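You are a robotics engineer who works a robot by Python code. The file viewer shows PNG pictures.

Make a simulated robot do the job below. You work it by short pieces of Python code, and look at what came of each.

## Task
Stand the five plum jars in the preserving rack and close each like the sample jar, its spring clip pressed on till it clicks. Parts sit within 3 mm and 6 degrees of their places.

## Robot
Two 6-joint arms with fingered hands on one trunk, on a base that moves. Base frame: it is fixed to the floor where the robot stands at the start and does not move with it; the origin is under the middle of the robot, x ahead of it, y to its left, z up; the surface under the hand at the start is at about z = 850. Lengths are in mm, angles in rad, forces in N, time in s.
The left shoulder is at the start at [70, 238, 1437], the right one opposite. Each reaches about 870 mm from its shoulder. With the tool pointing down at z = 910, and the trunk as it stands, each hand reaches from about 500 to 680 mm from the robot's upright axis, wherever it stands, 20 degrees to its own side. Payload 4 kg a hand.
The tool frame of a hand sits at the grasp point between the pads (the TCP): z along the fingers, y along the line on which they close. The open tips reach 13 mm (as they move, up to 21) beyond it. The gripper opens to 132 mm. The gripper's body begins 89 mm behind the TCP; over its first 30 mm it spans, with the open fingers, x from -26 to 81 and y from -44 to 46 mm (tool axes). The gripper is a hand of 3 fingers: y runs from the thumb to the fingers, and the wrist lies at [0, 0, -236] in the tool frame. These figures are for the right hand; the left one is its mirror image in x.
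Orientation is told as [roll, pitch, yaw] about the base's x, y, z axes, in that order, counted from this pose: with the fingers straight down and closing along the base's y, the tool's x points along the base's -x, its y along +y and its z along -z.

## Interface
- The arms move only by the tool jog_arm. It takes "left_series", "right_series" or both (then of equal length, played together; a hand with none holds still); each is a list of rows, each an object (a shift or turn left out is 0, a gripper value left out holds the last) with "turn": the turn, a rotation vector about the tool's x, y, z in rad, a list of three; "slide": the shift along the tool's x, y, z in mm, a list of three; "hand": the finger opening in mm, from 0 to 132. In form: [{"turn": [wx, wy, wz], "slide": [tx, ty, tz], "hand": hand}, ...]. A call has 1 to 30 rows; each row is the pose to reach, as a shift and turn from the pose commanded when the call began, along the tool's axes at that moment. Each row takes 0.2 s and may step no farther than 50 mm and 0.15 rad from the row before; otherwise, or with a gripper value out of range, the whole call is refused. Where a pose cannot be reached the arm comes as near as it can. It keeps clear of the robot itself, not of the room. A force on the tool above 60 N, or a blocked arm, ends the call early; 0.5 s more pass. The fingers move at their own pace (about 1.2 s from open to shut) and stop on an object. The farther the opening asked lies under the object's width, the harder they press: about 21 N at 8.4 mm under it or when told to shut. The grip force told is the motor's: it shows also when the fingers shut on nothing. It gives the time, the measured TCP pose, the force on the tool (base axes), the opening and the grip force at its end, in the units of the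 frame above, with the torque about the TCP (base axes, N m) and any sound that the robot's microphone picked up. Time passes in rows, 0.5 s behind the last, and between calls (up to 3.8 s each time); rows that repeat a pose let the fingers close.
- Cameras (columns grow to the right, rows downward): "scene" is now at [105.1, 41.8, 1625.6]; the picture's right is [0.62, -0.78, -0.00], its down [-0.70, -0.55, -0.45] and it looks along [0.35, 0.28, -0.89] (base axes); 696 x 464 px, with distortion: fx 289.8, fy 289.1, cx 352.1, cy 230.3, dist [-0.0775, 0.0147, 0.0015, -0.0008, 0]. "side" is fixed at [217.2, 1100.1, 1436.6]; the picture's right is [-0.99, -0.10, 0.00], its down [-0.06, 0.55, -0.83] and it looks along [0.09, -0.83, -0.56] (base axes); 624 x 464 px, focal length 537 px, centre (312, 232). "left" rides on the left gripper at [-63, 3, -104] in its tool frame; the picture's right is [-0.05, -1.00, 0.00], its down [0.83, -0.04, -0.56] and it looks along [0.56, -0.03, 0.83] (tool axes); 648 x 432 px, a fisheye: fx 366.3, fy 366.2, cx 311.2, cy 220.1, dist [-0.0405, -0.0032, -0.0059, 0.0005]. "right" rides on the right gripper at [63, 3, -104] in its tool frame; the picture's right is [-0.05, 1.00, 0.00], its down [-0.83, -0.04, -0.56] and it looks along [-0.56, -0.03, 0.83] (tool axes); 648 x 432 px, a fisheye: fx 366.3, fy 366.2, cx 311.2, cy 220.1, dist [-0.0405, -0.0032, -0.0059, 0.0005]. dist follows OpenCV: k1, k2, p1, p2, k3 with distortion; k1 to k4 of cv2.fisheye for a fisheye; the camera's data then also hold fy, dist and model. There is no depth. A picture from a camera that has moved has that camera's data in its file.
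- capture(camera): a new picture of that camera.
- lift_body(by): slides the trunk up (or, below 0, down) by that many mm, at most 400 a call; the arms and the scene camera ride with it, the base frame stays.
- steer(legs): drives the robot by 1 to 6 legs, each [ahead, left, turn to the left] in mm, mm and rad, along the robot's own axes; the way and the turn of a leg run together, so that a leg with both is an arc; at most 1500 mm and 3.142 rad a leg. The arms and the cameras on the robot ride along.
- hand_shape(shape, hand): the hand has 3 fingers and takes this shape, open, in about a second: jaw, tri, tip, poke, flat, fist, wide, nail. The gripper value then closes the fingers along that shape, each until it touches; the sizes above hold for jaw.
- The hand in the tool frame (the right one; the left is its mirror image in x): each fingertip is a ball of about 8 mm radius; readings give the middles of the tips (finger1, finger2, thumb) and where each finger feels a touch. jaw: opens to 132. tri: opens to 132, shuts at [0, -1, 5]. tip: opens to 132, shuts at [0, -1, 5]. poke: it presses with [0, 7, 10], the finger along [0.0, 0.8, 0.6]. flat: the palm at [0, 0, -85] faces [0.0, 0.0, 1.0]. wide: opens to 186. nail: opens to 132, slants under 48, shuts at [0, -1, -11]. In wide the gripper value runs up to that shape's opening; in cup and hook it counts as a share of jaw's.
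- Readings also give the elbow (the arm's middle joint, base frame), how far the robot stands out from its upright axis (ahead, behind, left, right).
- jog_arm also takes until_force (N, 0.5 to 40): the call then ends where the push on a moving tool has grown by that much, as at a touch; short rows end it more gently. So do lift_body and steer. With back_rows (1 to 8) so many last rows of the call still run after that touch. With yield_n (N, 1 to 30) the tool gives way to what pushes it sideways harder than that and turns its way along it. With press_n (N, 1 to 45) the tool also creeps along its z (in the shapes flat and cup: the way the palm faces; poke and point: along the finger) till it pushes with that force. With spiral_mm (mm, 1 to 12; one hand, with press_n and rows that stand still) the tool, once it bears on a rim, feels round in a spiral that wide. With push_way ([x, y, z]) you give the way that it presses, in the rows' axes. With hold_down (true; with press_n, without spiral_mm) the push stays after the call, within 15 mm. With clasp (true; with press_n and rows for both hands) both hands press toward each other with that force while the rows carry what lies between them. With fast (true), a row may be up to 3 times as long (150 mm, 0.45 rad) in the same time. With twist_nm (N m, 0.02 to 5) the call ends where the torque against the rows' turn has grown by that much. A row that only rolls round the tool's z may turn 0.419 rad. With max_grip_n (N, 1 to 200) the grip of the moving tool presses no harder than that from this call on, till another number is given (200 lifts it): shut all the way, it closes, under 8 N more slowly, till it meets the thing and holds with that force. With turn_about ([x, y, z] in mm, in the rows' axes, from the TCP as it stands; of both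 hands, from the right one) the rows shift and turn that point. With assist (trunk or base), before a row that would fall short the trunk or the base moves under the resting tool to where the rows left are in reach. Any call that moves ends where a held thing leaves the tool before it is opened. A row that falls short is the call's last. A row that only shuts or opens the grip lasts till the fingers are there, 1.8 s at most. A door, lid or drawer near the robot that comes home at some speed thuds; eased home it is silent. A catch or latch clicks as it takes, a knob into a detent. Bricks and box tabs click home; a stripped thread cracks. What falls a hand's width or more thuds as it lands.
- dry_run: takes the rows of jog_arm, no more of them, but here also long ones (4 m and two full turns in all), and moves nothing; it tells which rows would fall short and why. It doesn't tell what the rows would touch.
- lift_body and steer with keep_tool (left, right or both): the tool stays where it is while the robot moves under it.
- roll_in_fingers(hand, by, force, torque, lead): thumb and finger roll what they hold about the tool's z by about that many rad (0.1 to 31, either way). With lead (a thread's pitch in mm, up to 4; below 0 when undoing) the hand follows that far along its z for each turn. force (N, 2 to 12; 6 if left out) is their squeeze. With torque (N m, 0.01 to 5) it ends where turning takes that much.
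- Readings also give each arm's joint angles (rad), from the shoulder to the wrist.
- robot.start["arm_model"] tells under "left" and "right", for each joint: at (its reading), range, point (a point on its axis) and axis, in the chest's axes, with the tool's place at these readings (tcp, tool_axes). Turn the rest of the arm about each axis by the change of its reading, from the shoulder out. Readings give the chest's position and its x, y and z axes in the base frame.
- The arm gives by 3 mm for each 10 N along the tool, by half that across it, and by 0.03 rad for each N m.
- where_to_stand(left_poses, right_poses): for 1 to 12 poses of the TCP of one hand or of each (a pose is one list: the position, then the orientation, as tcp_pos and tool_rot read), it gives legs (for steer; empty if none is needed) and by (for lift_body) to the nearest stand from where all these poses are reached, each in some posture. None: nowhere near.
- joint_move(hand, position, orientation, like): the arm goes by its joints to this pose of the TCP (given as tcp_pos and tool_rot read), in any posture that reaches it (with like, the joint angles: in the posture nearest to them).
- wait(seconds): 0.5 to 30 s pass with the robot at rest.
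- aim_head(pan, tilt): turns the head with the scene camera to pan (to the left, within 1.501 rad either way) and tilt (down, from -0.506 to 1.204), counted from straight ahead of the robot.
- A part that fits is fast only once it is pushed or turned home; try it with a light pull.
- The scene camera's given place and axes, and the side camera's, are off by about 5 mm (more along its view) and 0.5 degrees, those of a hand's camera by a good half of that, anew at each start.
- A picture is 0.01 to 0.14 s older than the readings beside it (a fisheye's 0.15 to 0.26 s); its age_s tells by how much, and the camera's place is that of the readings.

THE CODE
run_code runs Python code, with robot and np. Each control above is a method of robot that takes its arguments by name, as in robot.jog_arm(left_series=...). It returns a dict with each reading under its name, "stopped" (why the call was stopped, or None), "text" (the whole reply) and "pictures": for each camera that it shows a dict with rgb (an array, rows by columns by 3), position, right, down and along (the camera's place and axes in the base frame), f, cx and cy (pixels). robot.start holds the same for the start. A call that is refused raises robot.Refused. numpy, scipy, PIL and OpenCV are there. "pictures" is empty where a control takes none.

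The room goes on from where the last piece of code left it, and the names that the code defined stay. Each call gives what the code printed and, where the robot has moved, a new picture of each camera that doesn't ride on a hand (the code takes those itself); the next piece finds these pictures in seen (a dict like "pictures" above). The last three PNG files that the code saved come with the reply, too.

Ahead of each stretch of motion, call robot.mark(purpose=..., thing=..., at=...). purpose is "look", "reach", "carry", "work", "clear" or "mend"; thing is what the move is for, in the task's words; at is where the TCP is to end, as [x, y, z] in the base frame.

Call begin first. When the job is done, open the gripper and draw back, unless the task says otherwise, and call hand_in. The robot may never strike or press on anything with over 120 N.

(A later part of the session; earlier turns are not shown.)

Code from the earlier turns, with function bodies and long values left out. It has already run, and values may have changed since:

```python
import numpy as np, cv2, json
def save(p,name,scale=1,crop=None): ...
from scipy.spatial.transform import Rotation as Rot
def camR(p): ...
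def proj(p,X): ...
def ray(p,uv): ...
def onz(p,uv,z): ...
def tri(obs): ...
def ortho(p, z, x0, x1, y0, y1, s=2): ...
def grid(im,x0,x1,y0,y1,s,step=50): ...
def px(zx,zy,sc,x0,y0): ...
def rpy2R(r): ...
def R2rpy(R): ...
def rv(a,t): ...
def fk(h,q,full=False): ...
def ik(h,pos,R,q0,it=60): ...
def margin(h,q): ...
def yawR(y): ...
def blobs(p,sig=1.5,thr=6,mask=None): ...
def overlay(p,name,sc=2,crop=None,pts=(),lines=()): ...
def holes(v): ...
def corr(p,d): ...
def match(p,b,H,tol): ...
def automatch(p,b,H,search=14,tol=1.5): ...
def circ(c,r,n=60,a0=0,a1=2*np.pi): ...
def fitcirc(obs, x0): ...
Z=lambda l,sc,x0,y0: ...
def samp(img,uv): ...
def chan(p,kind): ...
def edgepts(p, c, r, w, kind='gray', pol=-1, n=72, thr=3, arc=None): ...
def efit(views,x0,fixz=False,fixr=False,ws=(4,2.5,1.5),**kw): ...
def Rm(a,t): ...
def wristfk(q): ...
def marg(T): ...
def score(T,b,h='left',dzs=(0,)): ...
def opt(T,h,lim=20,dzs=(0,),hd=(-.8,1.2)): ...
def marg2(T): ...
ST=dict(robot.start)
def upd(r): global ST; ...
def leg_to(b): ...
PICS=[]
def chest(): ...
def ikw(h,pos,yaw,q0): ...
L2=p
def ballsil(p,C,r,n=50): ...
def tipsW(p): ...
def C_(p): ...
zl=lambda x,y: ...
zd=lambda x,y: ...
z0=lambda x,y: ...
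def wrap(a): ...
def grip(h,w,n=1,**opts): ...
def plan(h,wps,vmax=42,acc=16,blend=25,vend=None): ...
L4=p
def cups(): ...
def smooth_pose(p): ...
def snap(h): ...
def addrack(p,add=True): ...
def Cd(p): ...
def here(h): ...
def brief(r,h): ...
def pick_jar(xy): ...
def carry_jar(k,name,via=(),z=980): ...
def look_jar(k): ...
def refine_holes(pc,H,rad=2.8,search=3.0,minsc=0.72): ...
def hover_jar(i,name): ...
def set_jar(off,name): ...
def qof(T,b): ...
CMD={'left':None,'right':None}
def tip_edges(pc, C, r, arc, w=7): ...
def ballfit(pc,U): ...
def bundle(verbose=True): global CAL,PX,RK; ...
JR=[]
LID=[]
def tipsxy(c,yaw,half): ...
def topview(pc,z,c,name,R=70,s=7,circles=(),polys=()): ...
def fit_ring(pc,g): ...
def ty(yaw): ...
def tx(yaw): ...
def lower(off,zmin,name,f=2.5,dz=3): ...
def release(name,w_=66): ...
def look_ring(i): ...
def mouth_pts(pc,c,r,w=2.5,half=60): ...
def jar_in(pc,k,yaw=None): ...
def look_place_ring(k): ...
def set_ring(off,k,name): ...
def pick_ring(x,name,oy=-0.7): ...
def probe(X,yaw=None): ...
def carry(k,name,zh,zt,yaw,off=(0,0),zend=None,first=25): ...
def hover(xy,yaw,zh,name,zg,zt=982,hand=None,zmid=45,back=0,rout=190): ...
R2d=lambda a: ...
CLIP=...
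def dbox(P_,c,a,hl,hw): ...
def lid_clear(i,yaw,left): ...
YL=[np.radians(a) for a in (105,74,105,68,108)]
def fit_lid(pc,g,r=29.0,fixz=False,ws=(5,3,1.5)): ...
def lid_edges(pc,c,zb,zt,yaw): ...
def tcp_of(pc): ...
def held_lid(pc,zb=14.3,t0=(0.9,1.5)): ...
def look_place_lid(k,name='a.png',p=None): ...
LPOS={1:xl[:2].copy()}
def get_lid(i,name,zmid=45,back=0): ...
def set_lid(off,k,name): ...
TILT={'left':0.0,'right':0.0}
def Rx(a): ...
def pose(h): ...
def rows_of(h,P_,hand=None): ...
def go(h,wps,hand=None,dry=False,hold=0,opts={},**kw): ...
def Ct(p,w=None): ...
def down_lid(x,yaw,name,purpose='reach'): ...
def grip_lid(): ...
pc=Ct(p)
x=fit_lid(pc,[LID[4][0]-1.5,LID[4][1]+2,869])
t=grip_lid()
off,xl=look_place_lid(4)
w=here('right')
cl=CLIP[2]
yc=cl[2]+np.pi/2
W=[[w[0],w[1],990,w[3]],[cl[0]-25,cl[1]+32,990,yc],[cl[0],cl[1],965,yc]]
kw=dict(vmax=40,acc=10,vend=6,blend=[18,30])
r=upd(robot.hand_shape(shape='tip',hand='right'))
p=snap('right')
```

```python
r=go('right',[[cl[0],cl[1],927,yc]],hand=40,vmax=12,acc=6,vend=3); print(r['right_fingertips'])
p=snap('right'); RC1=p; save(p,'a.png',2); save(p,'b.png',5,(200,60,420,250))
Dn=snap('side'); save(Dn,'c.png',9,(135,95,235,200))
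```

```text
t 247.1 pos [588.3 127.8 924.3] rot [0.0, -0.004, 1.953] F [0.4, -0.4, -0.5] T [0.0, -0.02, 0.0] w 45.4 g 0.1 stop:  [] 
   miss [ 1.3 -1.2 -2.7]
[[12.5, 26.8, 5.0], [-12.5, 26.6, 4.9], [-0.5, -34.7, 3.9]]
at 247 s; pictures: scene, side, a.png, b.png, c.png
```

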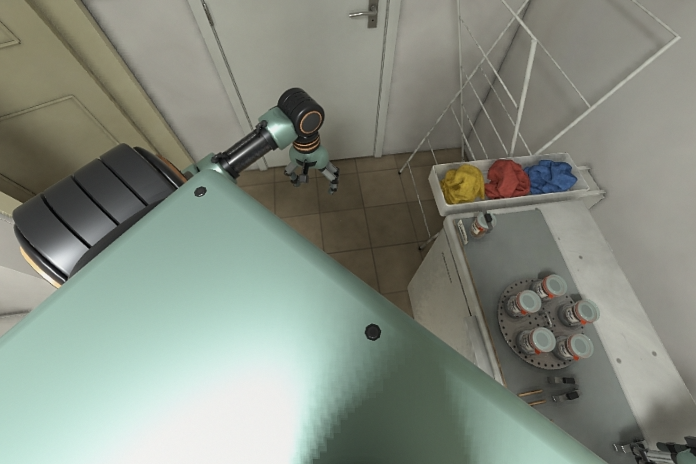

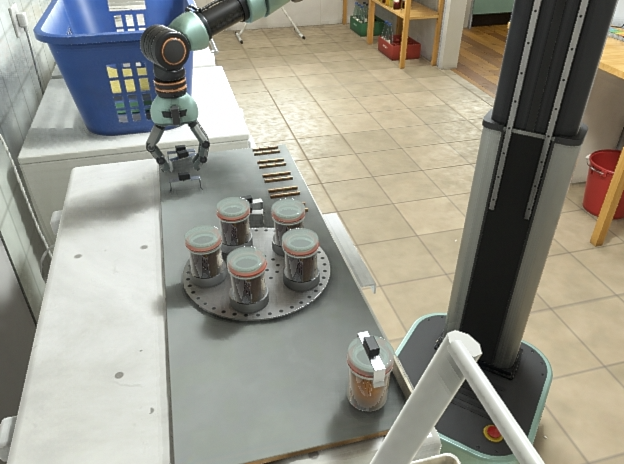

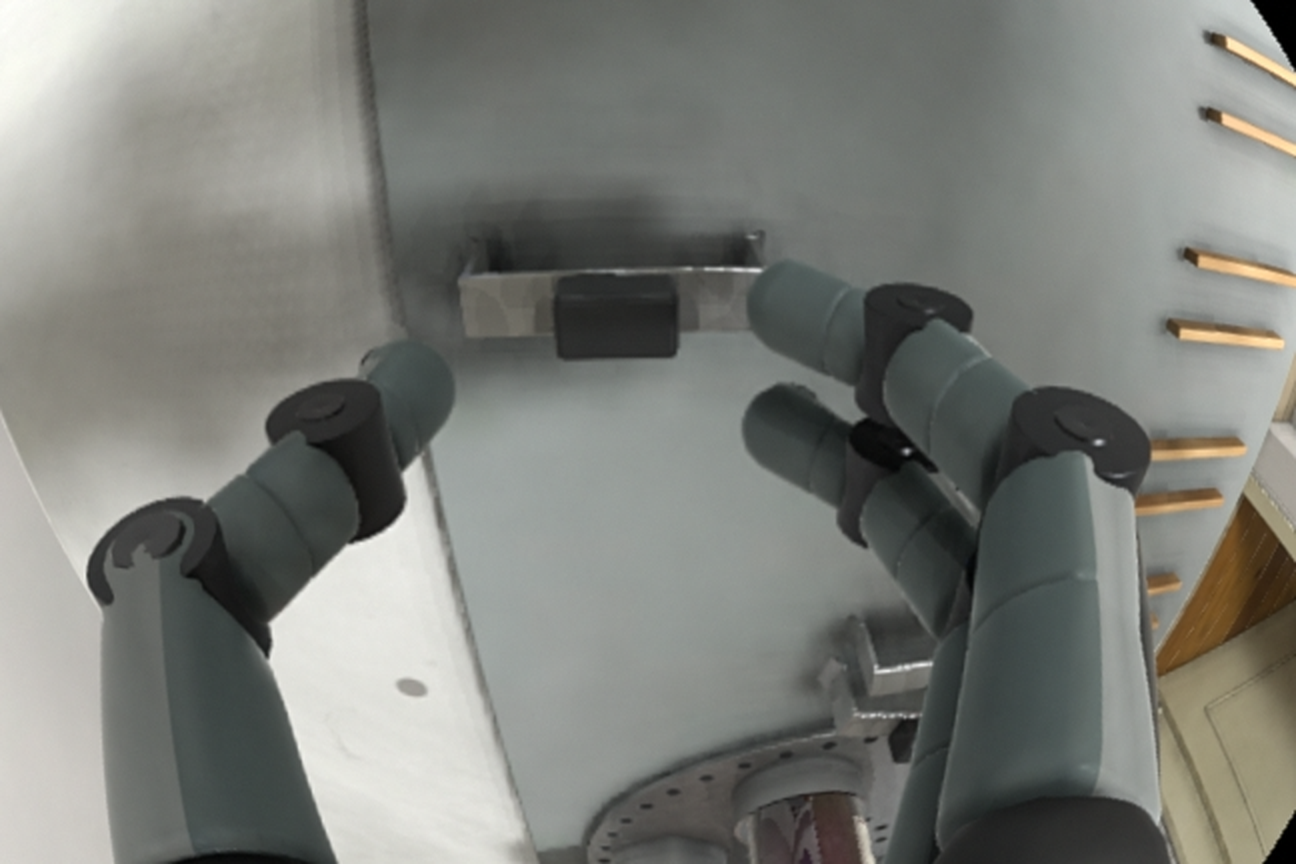

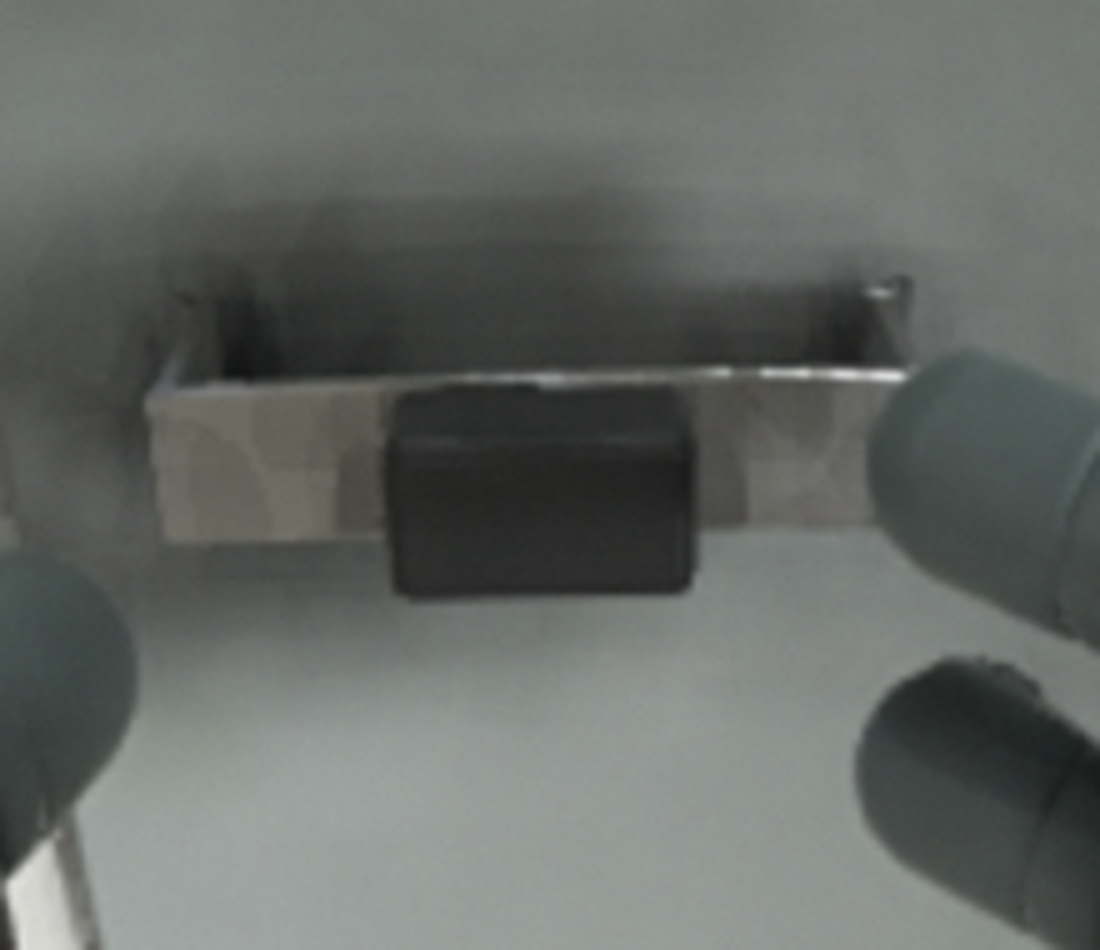

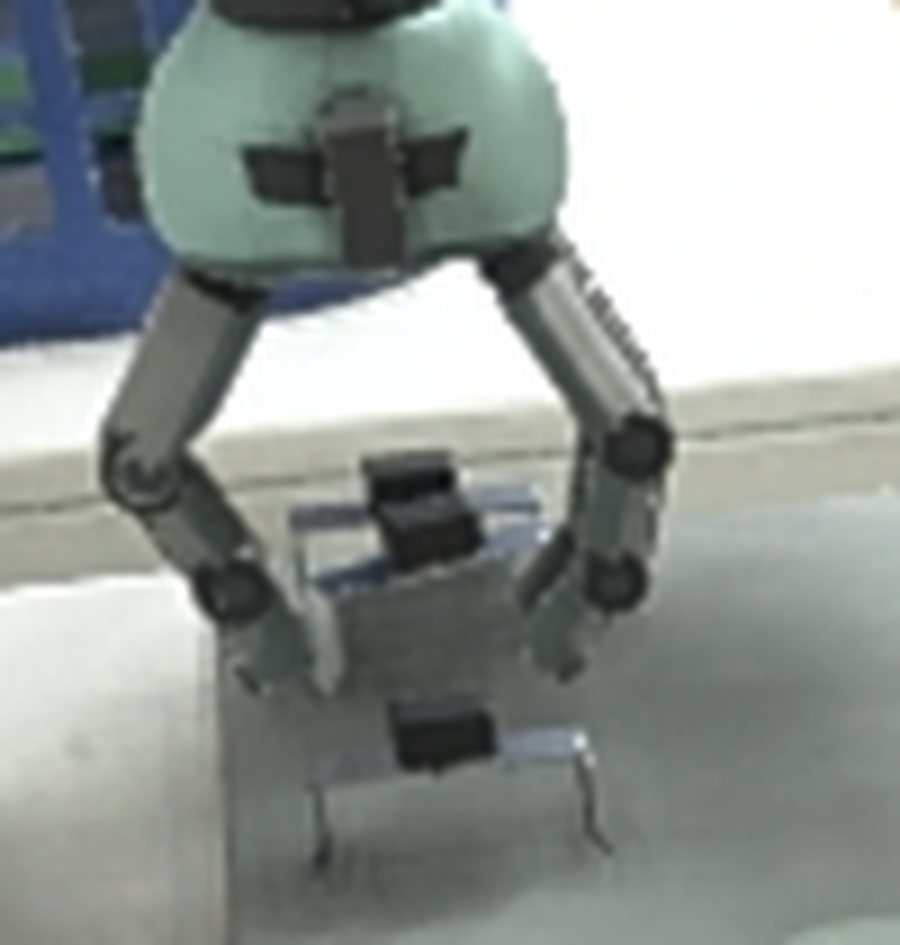

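```python
p=snap('right'); RC2=p; print(p['tips']); pc=Ct(RC1); print(here('right'))
z5=lambda a,b:px(a,b,5,200,60)
for z in (897,898.5):
    K=onz(pc,np.array([z5(388,440),z5(694,436),z5(694,594),z5(392,601)]),z); print(z,K.mean(0),np.linalg.norm(K-np.roll(K,1,0),axis=1))
for z in (884,885.5):
    B=onz(pc,np.array([z5(148,392),z5(912,372),z5(164,542),z5(700,531)]),z); print(z,B[:,:2].tolist(),np.linalg.norm(B[0]-B[1]),np.linalg.norm(B[0]-B[2]),np.degrees(np.arctan2(*(B[0]-B[1])[1::-1])),np.degrees(np.arctan2(*(B[2]-B[3])[1::-1])))
F=onz(pc,np.array([z5(178,293),z5(912,275)]),860); print(F,np.linalg.norm(F[0]-F[1]))
topview(pc,885,[587,129],'a.png',R=50,s=10)
save(RC2,'b.png',2)
L2c=Cd(L2) if 'd' in L2 else C_(L2)
save(L4,'c.png',9,(480,90,630,260))
```

```text
[[ 12.5  26.8   5. ]
 [-12.5  26.6   4.9]
 [ -0.5 -34.7   3.9]]
[587.33 128.7  926.33   1.95]
897 [586.7 130.5 897. ] [13.93 23.26 13.62 24.01]
898.5 [586.91 129.83 898.5 ] [13.77 22.99 13.46 23.73]
884 [[620.0923406485724, 135.44992686847107], [560.2966120582917, 112.9796280656274], [615.4227703822811, 148.803798176282], [571.6550023215348, 132.903616024607]] 63.87834911714295 14.146758122531383 20.595434293230948 19.96533387095074
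885.5 [[619.9347600680436, 134.79056360557158], [560.7710423635906, 112.55776460055641], [615.31454481941, 148.0032911856706], [572.0093801337696, 132.27116599129707]] 63.20318697826566 13.997233978526468 20.595434293230944 19.96533387095072
[[622.29 135.09 860.  ]
 [556.7  110.5  860.  ]] 70.04363848568708
at 247 s; pictures: a.png, b.png, c.png
```

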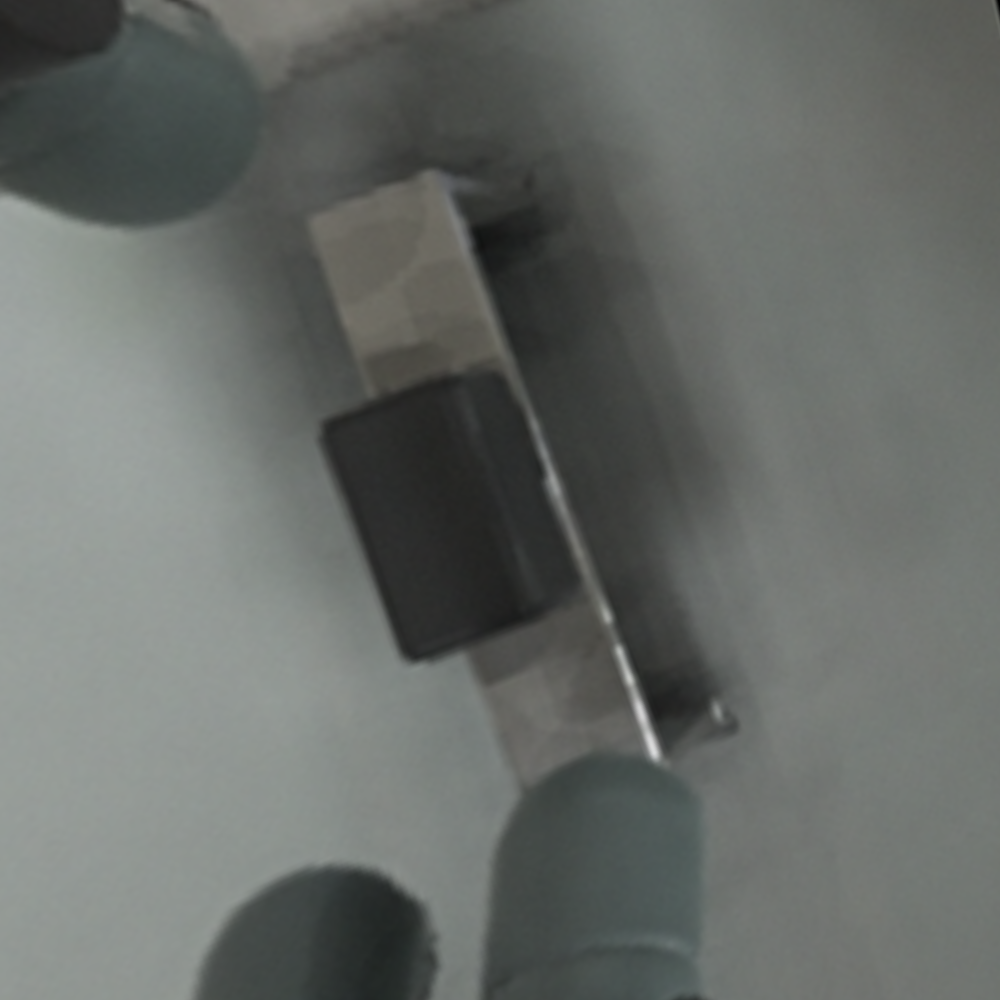

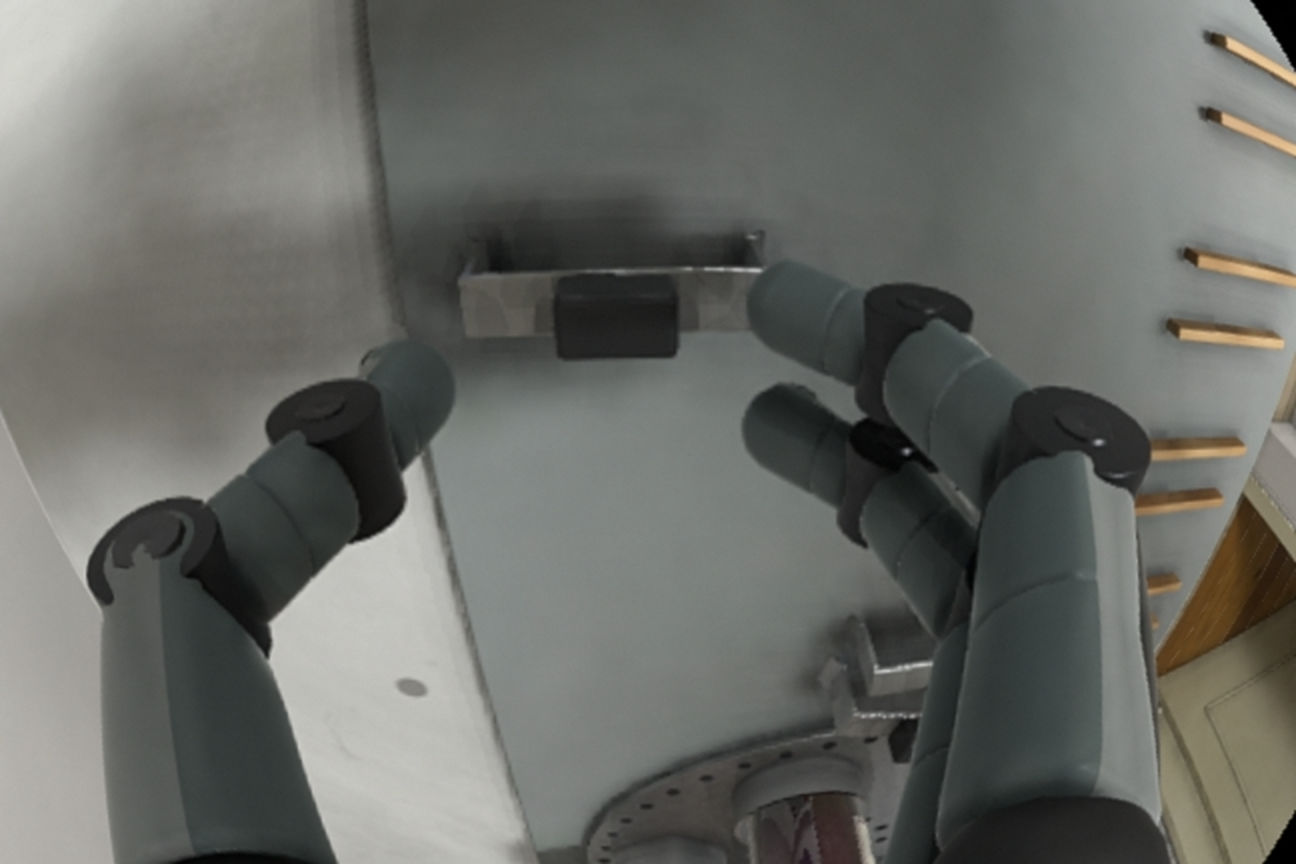

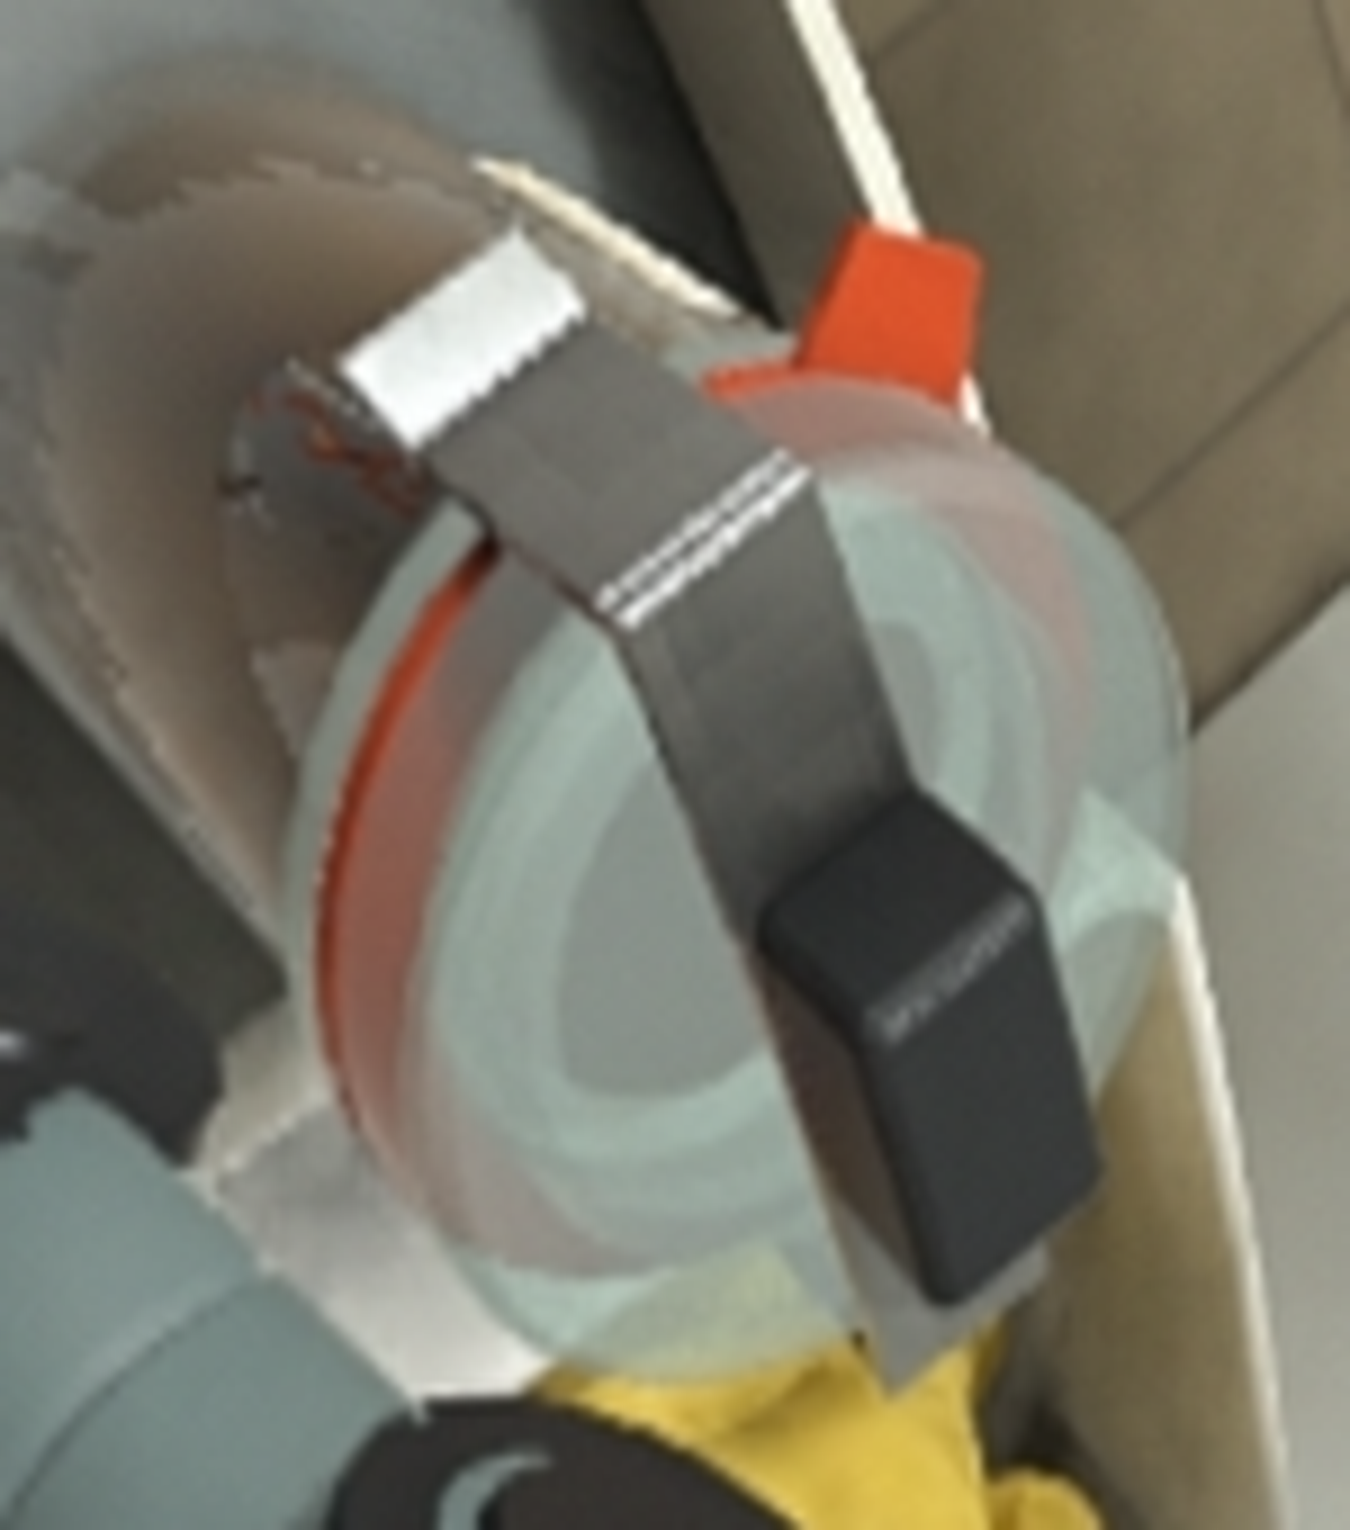

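```python
import inspect
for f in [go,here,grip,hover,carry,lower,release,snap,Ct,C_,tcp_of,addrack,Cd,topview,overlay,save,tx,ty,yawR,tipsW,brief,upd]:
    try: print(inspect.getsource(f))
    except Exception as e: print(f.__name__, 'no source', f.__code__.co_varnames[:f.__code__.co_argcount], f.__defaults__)
print(CMD, CLIP, LPOS, JR)
p=snap('right'); save(p,'r0',2)
```

```text
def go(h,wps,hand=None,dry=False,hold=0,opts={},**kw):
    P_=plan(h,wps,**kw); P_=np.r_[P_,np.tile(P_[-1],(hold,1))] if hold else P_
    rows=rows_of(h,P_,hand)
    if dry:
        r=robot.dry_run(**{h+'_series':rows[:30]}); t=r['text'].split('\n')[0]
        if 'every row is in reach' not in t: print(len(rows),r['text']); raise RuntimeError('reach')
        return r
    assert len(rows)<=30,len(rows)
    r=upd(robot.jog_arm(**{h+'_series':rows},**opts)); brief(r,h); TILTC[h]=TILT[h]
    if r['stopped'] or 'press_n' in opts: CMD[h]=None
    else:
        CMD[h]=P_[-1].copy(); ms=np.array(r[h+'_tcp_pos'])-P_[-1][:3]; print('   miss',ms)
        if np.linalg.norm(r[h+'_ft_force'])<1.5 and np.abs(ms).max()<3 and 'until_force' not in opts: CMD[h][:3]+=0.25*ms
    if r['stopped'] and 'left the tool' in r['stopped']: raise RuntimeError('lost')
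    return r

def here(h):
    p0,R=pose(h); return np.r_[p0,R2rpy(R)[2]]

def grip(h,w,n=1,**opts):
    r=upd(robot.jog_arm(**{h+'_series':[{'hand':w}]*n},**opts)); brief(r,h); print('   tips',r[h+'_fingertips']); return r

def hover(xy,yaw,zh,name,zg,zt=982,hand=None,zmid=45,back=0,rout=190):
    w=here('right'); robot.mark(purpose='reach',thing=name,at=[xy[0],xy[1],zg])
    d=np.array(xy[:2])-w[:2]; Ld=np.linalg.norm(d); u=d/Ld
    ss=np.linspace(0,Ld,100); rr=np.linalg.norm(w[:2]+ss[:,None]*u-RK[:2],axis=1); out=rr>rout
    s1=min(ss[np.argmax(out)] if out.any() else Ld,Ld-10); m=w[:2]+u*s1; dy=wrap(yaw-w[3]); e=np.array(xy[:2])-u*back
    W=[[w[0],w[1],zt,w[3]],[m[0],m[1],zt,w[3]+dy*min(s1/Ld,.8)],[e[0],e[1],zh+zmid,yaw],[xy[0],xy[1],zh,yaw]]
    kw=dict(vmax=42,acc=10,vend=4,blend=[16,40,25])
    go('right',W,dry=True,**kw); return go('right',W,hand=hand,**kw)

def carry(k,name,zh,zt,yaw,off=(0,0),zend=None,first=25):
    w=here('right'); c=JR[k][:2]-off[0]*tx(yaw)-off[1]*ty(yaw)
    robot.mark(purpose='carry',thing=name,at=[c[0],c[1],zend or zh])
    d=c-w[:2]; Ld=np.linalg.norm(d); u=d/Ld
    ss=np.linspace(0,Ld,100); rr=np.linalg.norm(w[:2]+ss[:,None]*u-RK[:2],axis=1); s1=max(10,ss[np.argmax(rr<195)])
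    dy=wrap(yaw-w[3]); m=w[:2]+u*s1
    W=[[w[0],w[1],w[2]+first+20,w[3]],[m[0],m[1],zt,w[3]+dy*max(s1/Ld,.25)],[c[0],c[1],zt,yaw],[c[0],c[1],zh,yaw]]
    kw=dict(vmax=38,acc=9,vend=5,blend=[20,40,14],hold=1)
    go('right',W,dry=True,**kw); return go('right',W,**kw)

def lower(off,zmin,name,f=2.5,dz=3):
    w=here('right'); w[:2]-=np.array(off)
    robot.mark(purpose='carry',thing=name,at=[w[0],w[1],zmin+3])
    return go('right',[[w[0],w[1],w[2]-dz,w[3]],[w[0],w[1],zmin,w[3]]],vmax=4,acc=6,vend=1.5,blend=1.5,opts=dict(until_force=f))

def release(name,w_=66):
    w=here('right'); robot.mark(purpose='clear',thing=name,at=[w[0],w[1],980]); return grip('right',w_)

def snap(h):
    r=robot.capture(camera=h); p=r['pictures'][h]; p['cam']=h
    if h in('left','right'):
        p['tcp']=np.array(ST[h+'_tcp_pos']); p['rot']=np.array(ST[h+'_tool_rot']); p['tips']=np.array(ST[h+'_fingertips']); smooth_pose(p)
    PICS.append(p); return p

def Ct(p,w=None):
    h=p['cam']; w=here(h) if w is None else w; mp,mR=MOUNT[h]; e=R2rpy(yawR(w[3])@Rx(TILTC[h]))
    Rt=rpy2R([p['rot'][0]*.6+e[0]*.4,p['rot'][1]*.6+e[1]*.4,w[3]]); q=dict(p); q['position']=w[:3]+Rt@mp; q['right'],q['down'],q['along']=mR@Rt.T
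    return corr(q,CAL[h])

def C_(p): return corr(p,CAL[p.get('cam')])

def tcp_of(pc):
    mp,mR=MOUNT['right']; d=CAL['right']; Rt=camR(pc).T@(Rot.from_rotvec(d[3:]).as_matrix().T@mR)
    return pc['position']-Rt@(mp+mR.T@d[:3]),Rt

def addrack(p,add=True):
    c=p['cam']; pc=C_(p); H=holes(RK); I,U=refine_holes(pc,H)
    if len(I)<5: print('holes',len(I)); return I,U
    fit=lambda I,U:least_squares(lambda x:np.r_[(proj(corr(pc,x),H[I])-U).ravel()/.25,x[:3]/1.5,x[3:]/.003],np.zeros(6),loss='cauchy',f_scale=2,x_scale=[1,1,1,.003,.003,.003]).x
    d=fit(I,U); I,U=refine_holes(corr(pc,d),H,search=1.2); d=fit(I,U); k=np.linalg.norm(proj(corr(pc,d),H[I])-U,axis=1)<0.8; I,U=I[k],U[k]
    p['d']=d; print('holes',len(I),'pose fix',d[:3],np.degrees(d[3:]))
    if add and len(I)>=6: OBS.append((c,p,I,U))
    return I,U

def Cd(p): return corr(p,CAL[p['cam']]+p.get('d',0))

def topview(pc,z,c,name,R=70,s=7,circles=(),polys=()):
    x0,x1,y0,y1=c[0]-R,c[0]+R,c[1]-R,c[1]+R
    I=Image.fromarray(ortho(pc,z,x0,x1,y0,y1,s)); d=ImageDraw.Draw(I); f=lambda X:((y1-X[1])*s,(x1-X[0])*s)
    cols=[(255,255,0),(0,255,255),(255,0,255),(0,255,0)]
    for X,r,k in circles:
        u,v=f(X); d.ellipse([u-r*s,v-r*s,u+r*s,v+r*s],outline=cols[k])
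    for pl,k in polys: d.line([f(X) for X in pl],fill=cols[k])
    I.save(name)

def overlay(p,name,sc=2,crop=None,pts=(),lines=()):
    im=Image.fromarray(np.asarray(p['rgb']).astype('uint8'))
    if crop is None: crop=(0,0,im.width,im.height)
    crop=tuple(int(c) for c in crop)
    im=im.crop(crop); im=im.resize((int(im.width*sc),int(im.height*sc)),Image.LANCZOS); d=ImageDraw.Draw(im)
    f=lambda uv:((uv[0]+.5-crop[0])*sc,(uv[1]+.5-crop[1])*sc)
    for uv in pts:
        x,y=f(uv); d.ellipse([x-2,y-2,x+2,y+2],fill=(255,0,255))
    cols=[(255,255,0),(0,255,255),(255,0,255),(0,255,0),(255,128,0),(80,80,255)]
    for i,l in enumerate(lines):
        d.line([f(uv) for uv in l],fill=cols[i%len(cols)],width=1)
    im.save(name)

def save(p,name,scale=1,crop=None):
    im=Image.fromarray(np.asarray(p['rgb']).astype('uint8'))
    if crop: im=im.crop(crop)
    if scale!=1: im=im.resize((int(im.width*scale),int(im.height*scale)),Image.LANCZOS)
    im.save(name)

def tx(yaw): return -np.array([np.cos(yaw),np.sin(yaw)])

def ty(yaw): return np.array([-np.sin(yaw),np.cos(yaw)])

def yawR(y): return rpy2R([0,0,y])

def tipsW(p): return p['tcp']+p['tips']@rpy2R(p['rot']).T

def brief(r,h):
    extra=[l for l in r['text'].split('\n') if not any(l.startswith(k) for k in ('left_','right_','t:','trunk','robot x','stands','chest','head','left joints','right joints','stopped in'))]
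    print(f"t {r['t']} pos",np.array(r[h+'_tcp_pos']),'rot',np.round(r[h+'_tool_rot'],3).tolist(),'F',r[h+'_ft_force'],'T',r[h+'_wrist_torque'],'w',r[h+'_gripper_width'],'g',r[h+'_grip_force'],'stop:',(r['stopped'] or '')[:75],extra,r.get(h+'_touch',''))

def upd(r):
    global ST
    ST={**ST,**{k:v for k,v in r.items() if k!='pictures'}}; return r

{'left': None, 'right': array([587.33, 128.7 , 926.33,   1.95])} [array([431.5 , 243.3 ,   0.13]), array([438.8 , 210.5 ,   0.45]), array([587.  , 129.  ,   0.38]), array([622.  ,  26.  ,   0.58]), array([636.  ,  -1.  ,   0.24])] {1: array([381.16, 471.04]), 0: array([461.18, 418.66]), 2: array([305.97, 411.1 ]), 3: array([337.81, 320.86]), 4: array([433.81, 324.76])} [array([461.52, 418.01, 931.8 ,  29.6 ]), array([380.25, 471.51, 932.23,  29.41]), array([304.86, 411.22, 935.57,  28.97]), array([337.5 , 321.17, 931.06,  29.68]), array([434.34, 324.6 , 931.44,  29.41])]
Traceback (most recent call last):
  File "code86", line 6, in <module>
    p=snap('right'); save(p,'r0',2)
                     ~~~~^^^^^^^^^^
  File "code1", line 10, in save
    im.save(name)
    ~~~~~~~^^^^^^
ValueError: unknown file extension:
at 247 s; pictures: none, as the robot has not moved
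```

```python
p=PICS[-1]; save(p,'r0.png',2)
s=snap('side'); save(s,'s0.png',2)
c=snap('scene'); save(c,'c0.png',2)
print({k:v for k,v in ST.items() if k.startswith('right')})
print(len(PICS),[ (i,q.get('cam')) for i,q in enumerate(PICS)][-12:])
```

```text
{'right_tcp_pos': [588.3, 127.8, 924.3], 'right_tool_rot': [0.0, -0.004, 1.953], 'right_ft_force': [0.4, -0.4, -0.5], 'right_wrist_torque': [0.0, -0.02, 0.0], 'right_gripper_width': 45.4, 'right_grip_force': 0.1, 'right_shape': 'tip', 'right_fingertips': [[12.5, 26.8, 5.0], [-12.5, 26.6, 4.9], [-0.5, -34.7, 3.9]], 'right_joint angles': [0.016, 0.827, 0.0, 1.131, 0.876, -1.29, -2.731], 'right_elbow': [361.0, -69.1, 1266.7], 'right_mean force': [0.18, -0.12, 0.32], "right joints allow a turn about the tool's z of": [5.585, -0.175], 'right_touch': [[9.5, 27.9, 5.0], [-10.3, 27.3, 6.1], [-0.8, -27.2, 4.1]]}
100 [(88, 'right'), (89, 'right'), (90, 'right'), (91, 'right'), (92, 'right'), (93, 'right'), (94, 'right'), (95, 'side'), (96, 'right'), (97, 'right'), (98, 'side'), (99, 'scene')]
at 247 s; pictures: r0.png, s0.png, c0.png
```

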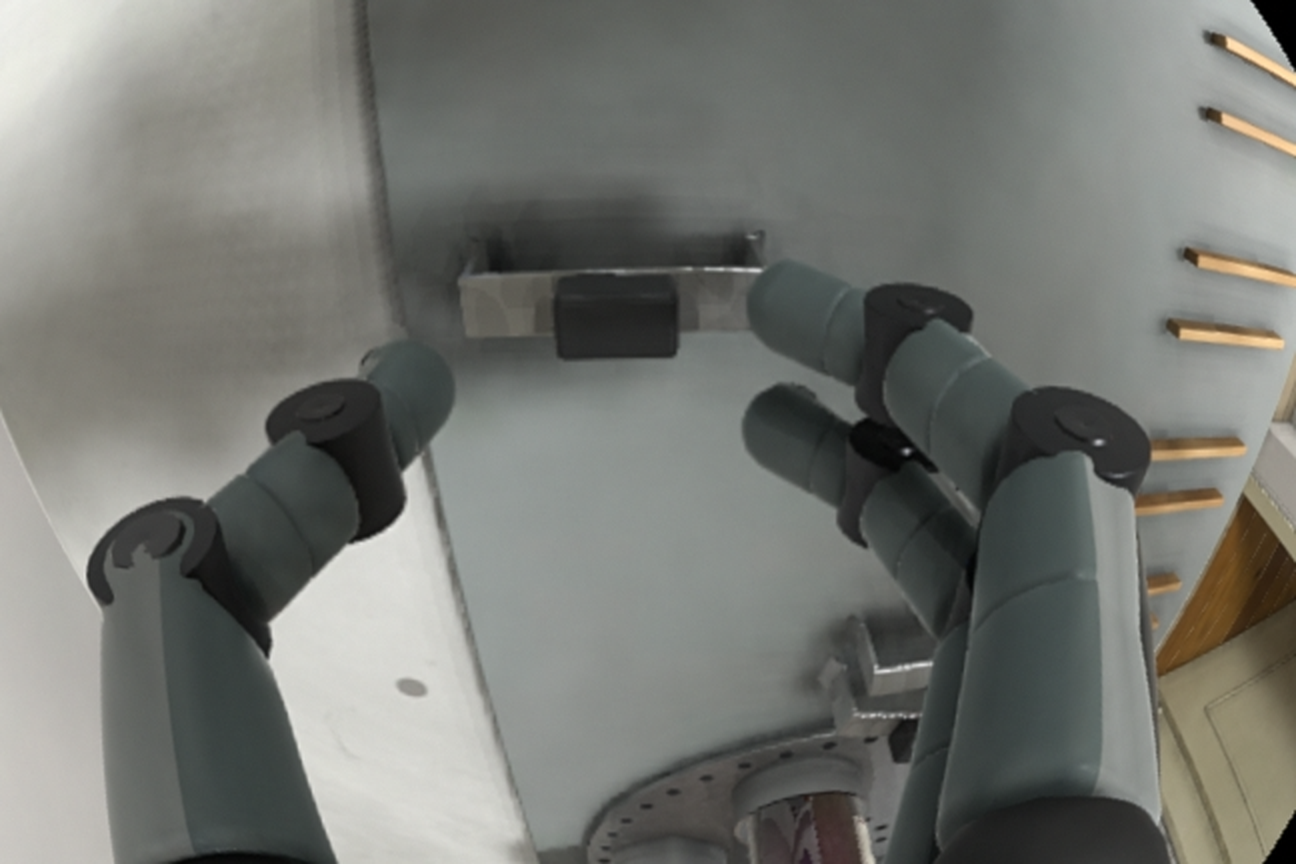

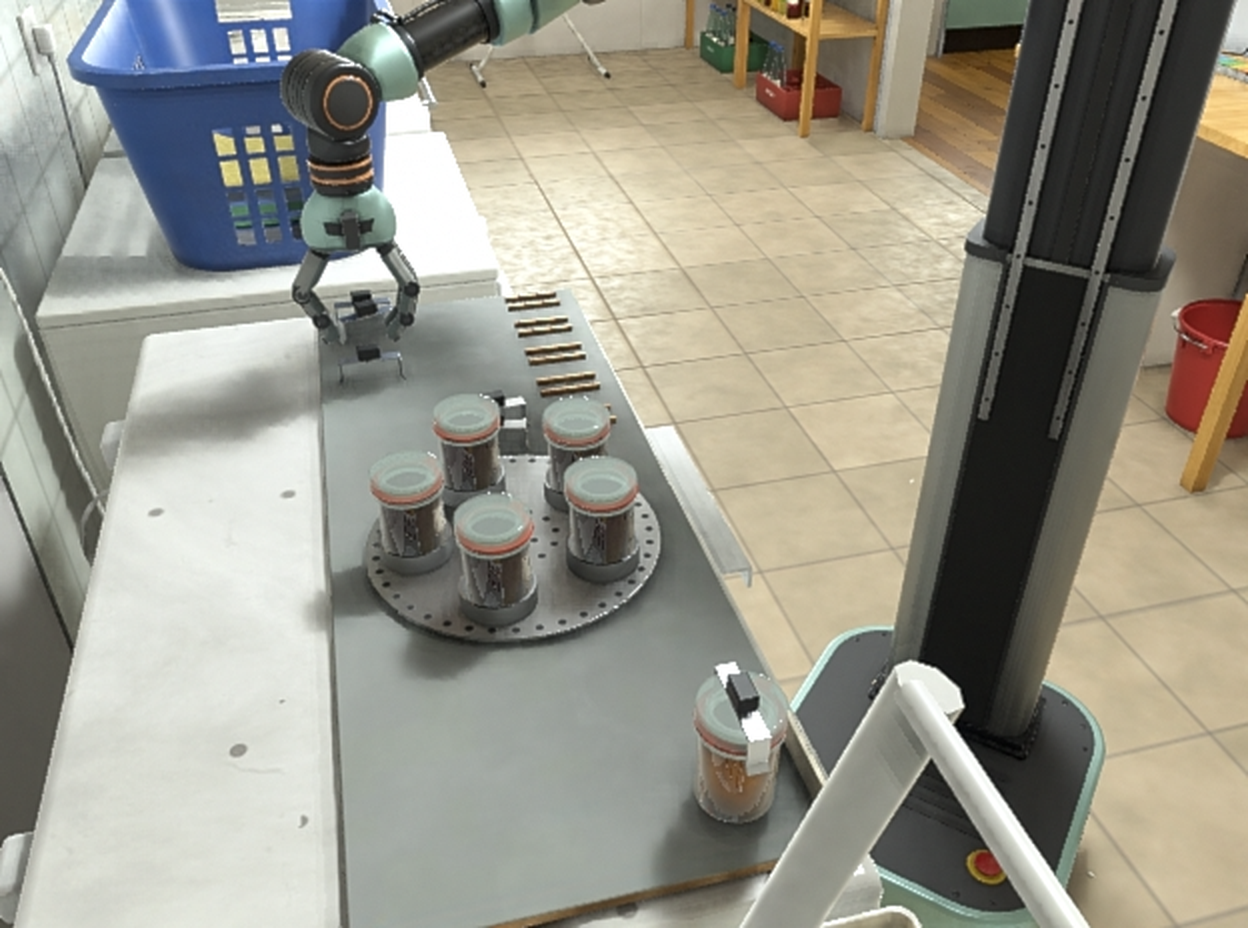

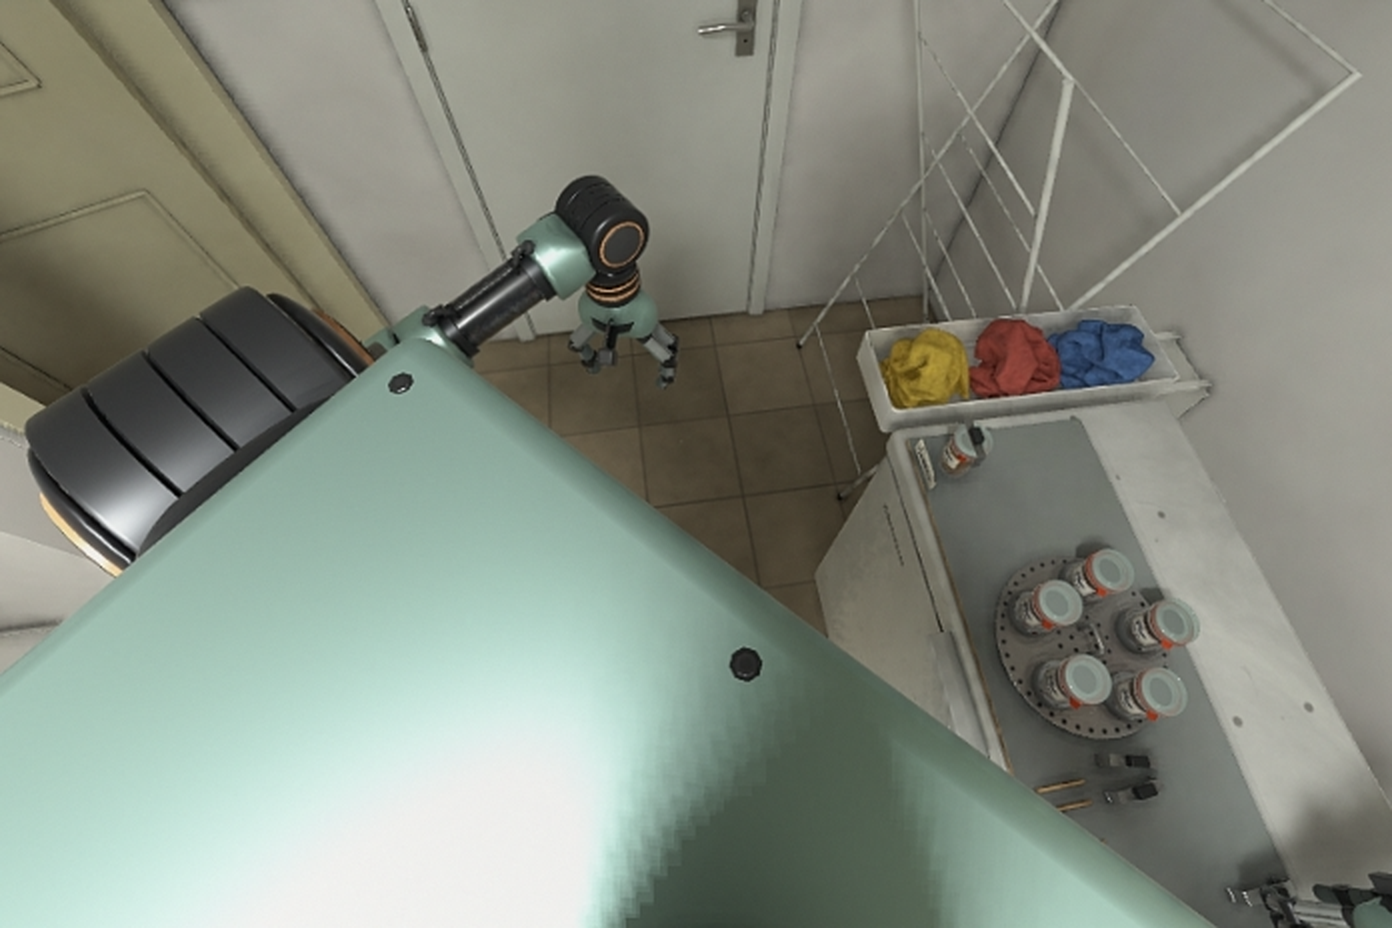

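```python
CD=dict(L=31.6,W=7.0,kl=11.75,kw=6.85,kh=13.0,leg=25.5,foot=35.0)
def clipedges(c,a,roll=0,pitch=0,D=CD):
    # c: centre of band top
    R=Rot.from_euler('xyz',[roll,pitch,a]).as_matrix(); T=lambda P:np.array(P,float)@R.T+np.array(c)
    L,W,kl,kw,kh,lg,ft=[D[k] for k in('L','W','kl','kw','kh','leg','foot')]
    band=T([[L,W,0],[-L,W,0],[-L,-W,0],[L,-W,0],[L,W,0]])
    kt=T([[kl,kw,kh],[-kl,kw,kh],[-kl,-kw,kh],[kl,-kw,kh],[kl,kw,kh]])
    kb=T([[kl,kw,0],[-kl,kw,0],[-kl,-kw,0],[kl,-kw,0],[kl,kw,0]])
    legs=[T([[s*L,W,0],[s*L,W,-lg+6],[s*ft,W,-lg],[s*ft,-W,-lg],[s*L,-W,-lg+6],[s*L,-W,0]]) for s in(1,-1)]
    return [band,kt,kb]+legs
def dens(P,n=6): return np.concatenate([np.linspace(P[i],P[i+1],n) for i in range(len(P)-1)])
p=PICS[97]; pc=Ct(p)
E=clipedges([587.4,130.1,885.5],np.radians(20.3))
overlay(pc,'o.png',6,(215,100,405,195),lines=[proj(pc,dens(e)) for e in E])
save(p,'o2.png',6,(215,100,405,195))
```

```text
at 247 s; pictures: o.png, o2.png
```

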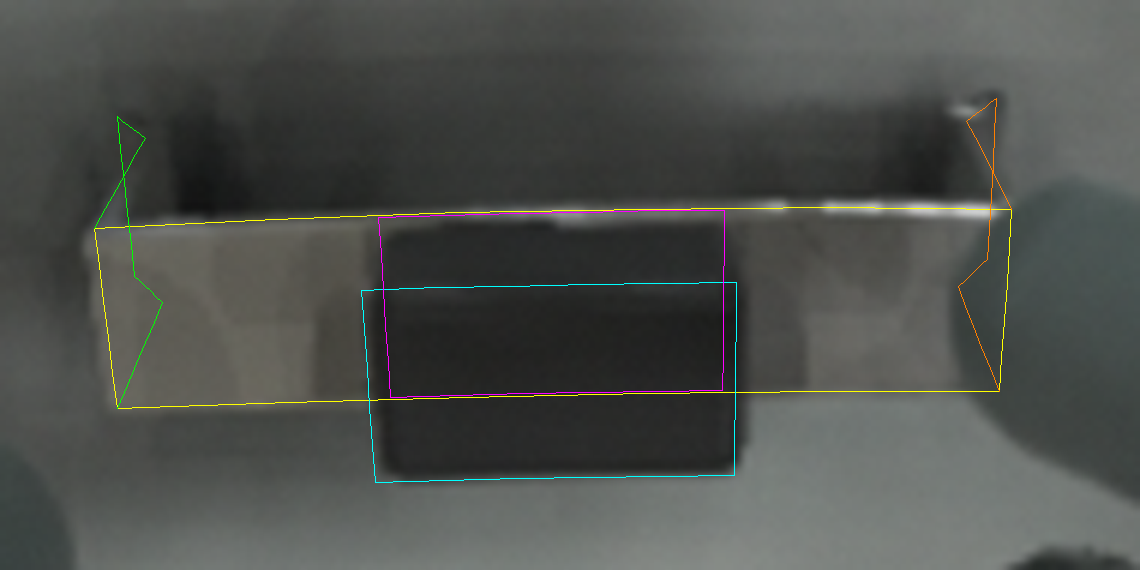

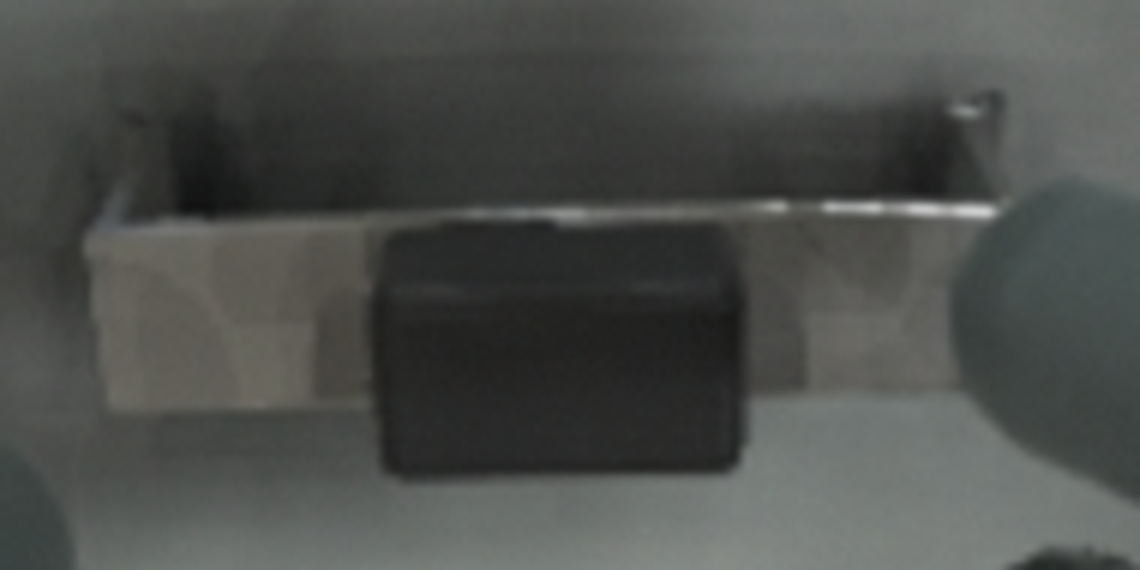

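```python
PHI=np.radians(20.5); KO=(6.0,-0.5)
def fpose(c,a,near):
    yaw=a+np.pi/2-PHI; yaw=near+wrap(2*(yaw-near))/2
    return np.r_[np.array(c[:2])-KO[0]*tx(yaw)-KO[1]*ty(yaw),yaw]
g=fpose([587.3,130.2],np.radians(20.3),1.9); print(g)
robot.mark(purpose='reach',thing='spring clip',at=[g[0],g[1],899])
W=[[g[0],g[1],917,g[2]],[g[0],g[1],905,g[2]]]
kw=dict(vmax=30,acc=7,vend=3,blend=6,hold=1)
go('right',W,dry=True,**kw); r=go('right',W,hand=33,opts=dict(max_grip_n=16),**kw); print(r['right_fingertips'])
p=snap('right'); pc=Ct(p)
E=clipedges([587.3,130.2,885.5],np.radians(20.3))
overlay(pc,'o.png',5,(200,110,420,270),lines=[proj(pc,dens(e)) for e in E[:2]])
save(p,'r0.png',2)
```

```text
[586.82 136.2    1.57]
t 249.4 pos [587.  135.7 903.3] rot [0.002, -0.002, 1.564] F [0.5, -1.1, 0.3] T [-0.02, -0.02, 0.02] w 34.5 g 0.0 stop:  [] 
   miss [ 0.18 -0.5  -1.7 ]
[[11.6, 23.6, 5.5], [-12.3, 23.7, 5.3], [-0.2, -26.2, 3.4]]
at 249 s; pictures: scene, side, o.png, r0.png
```

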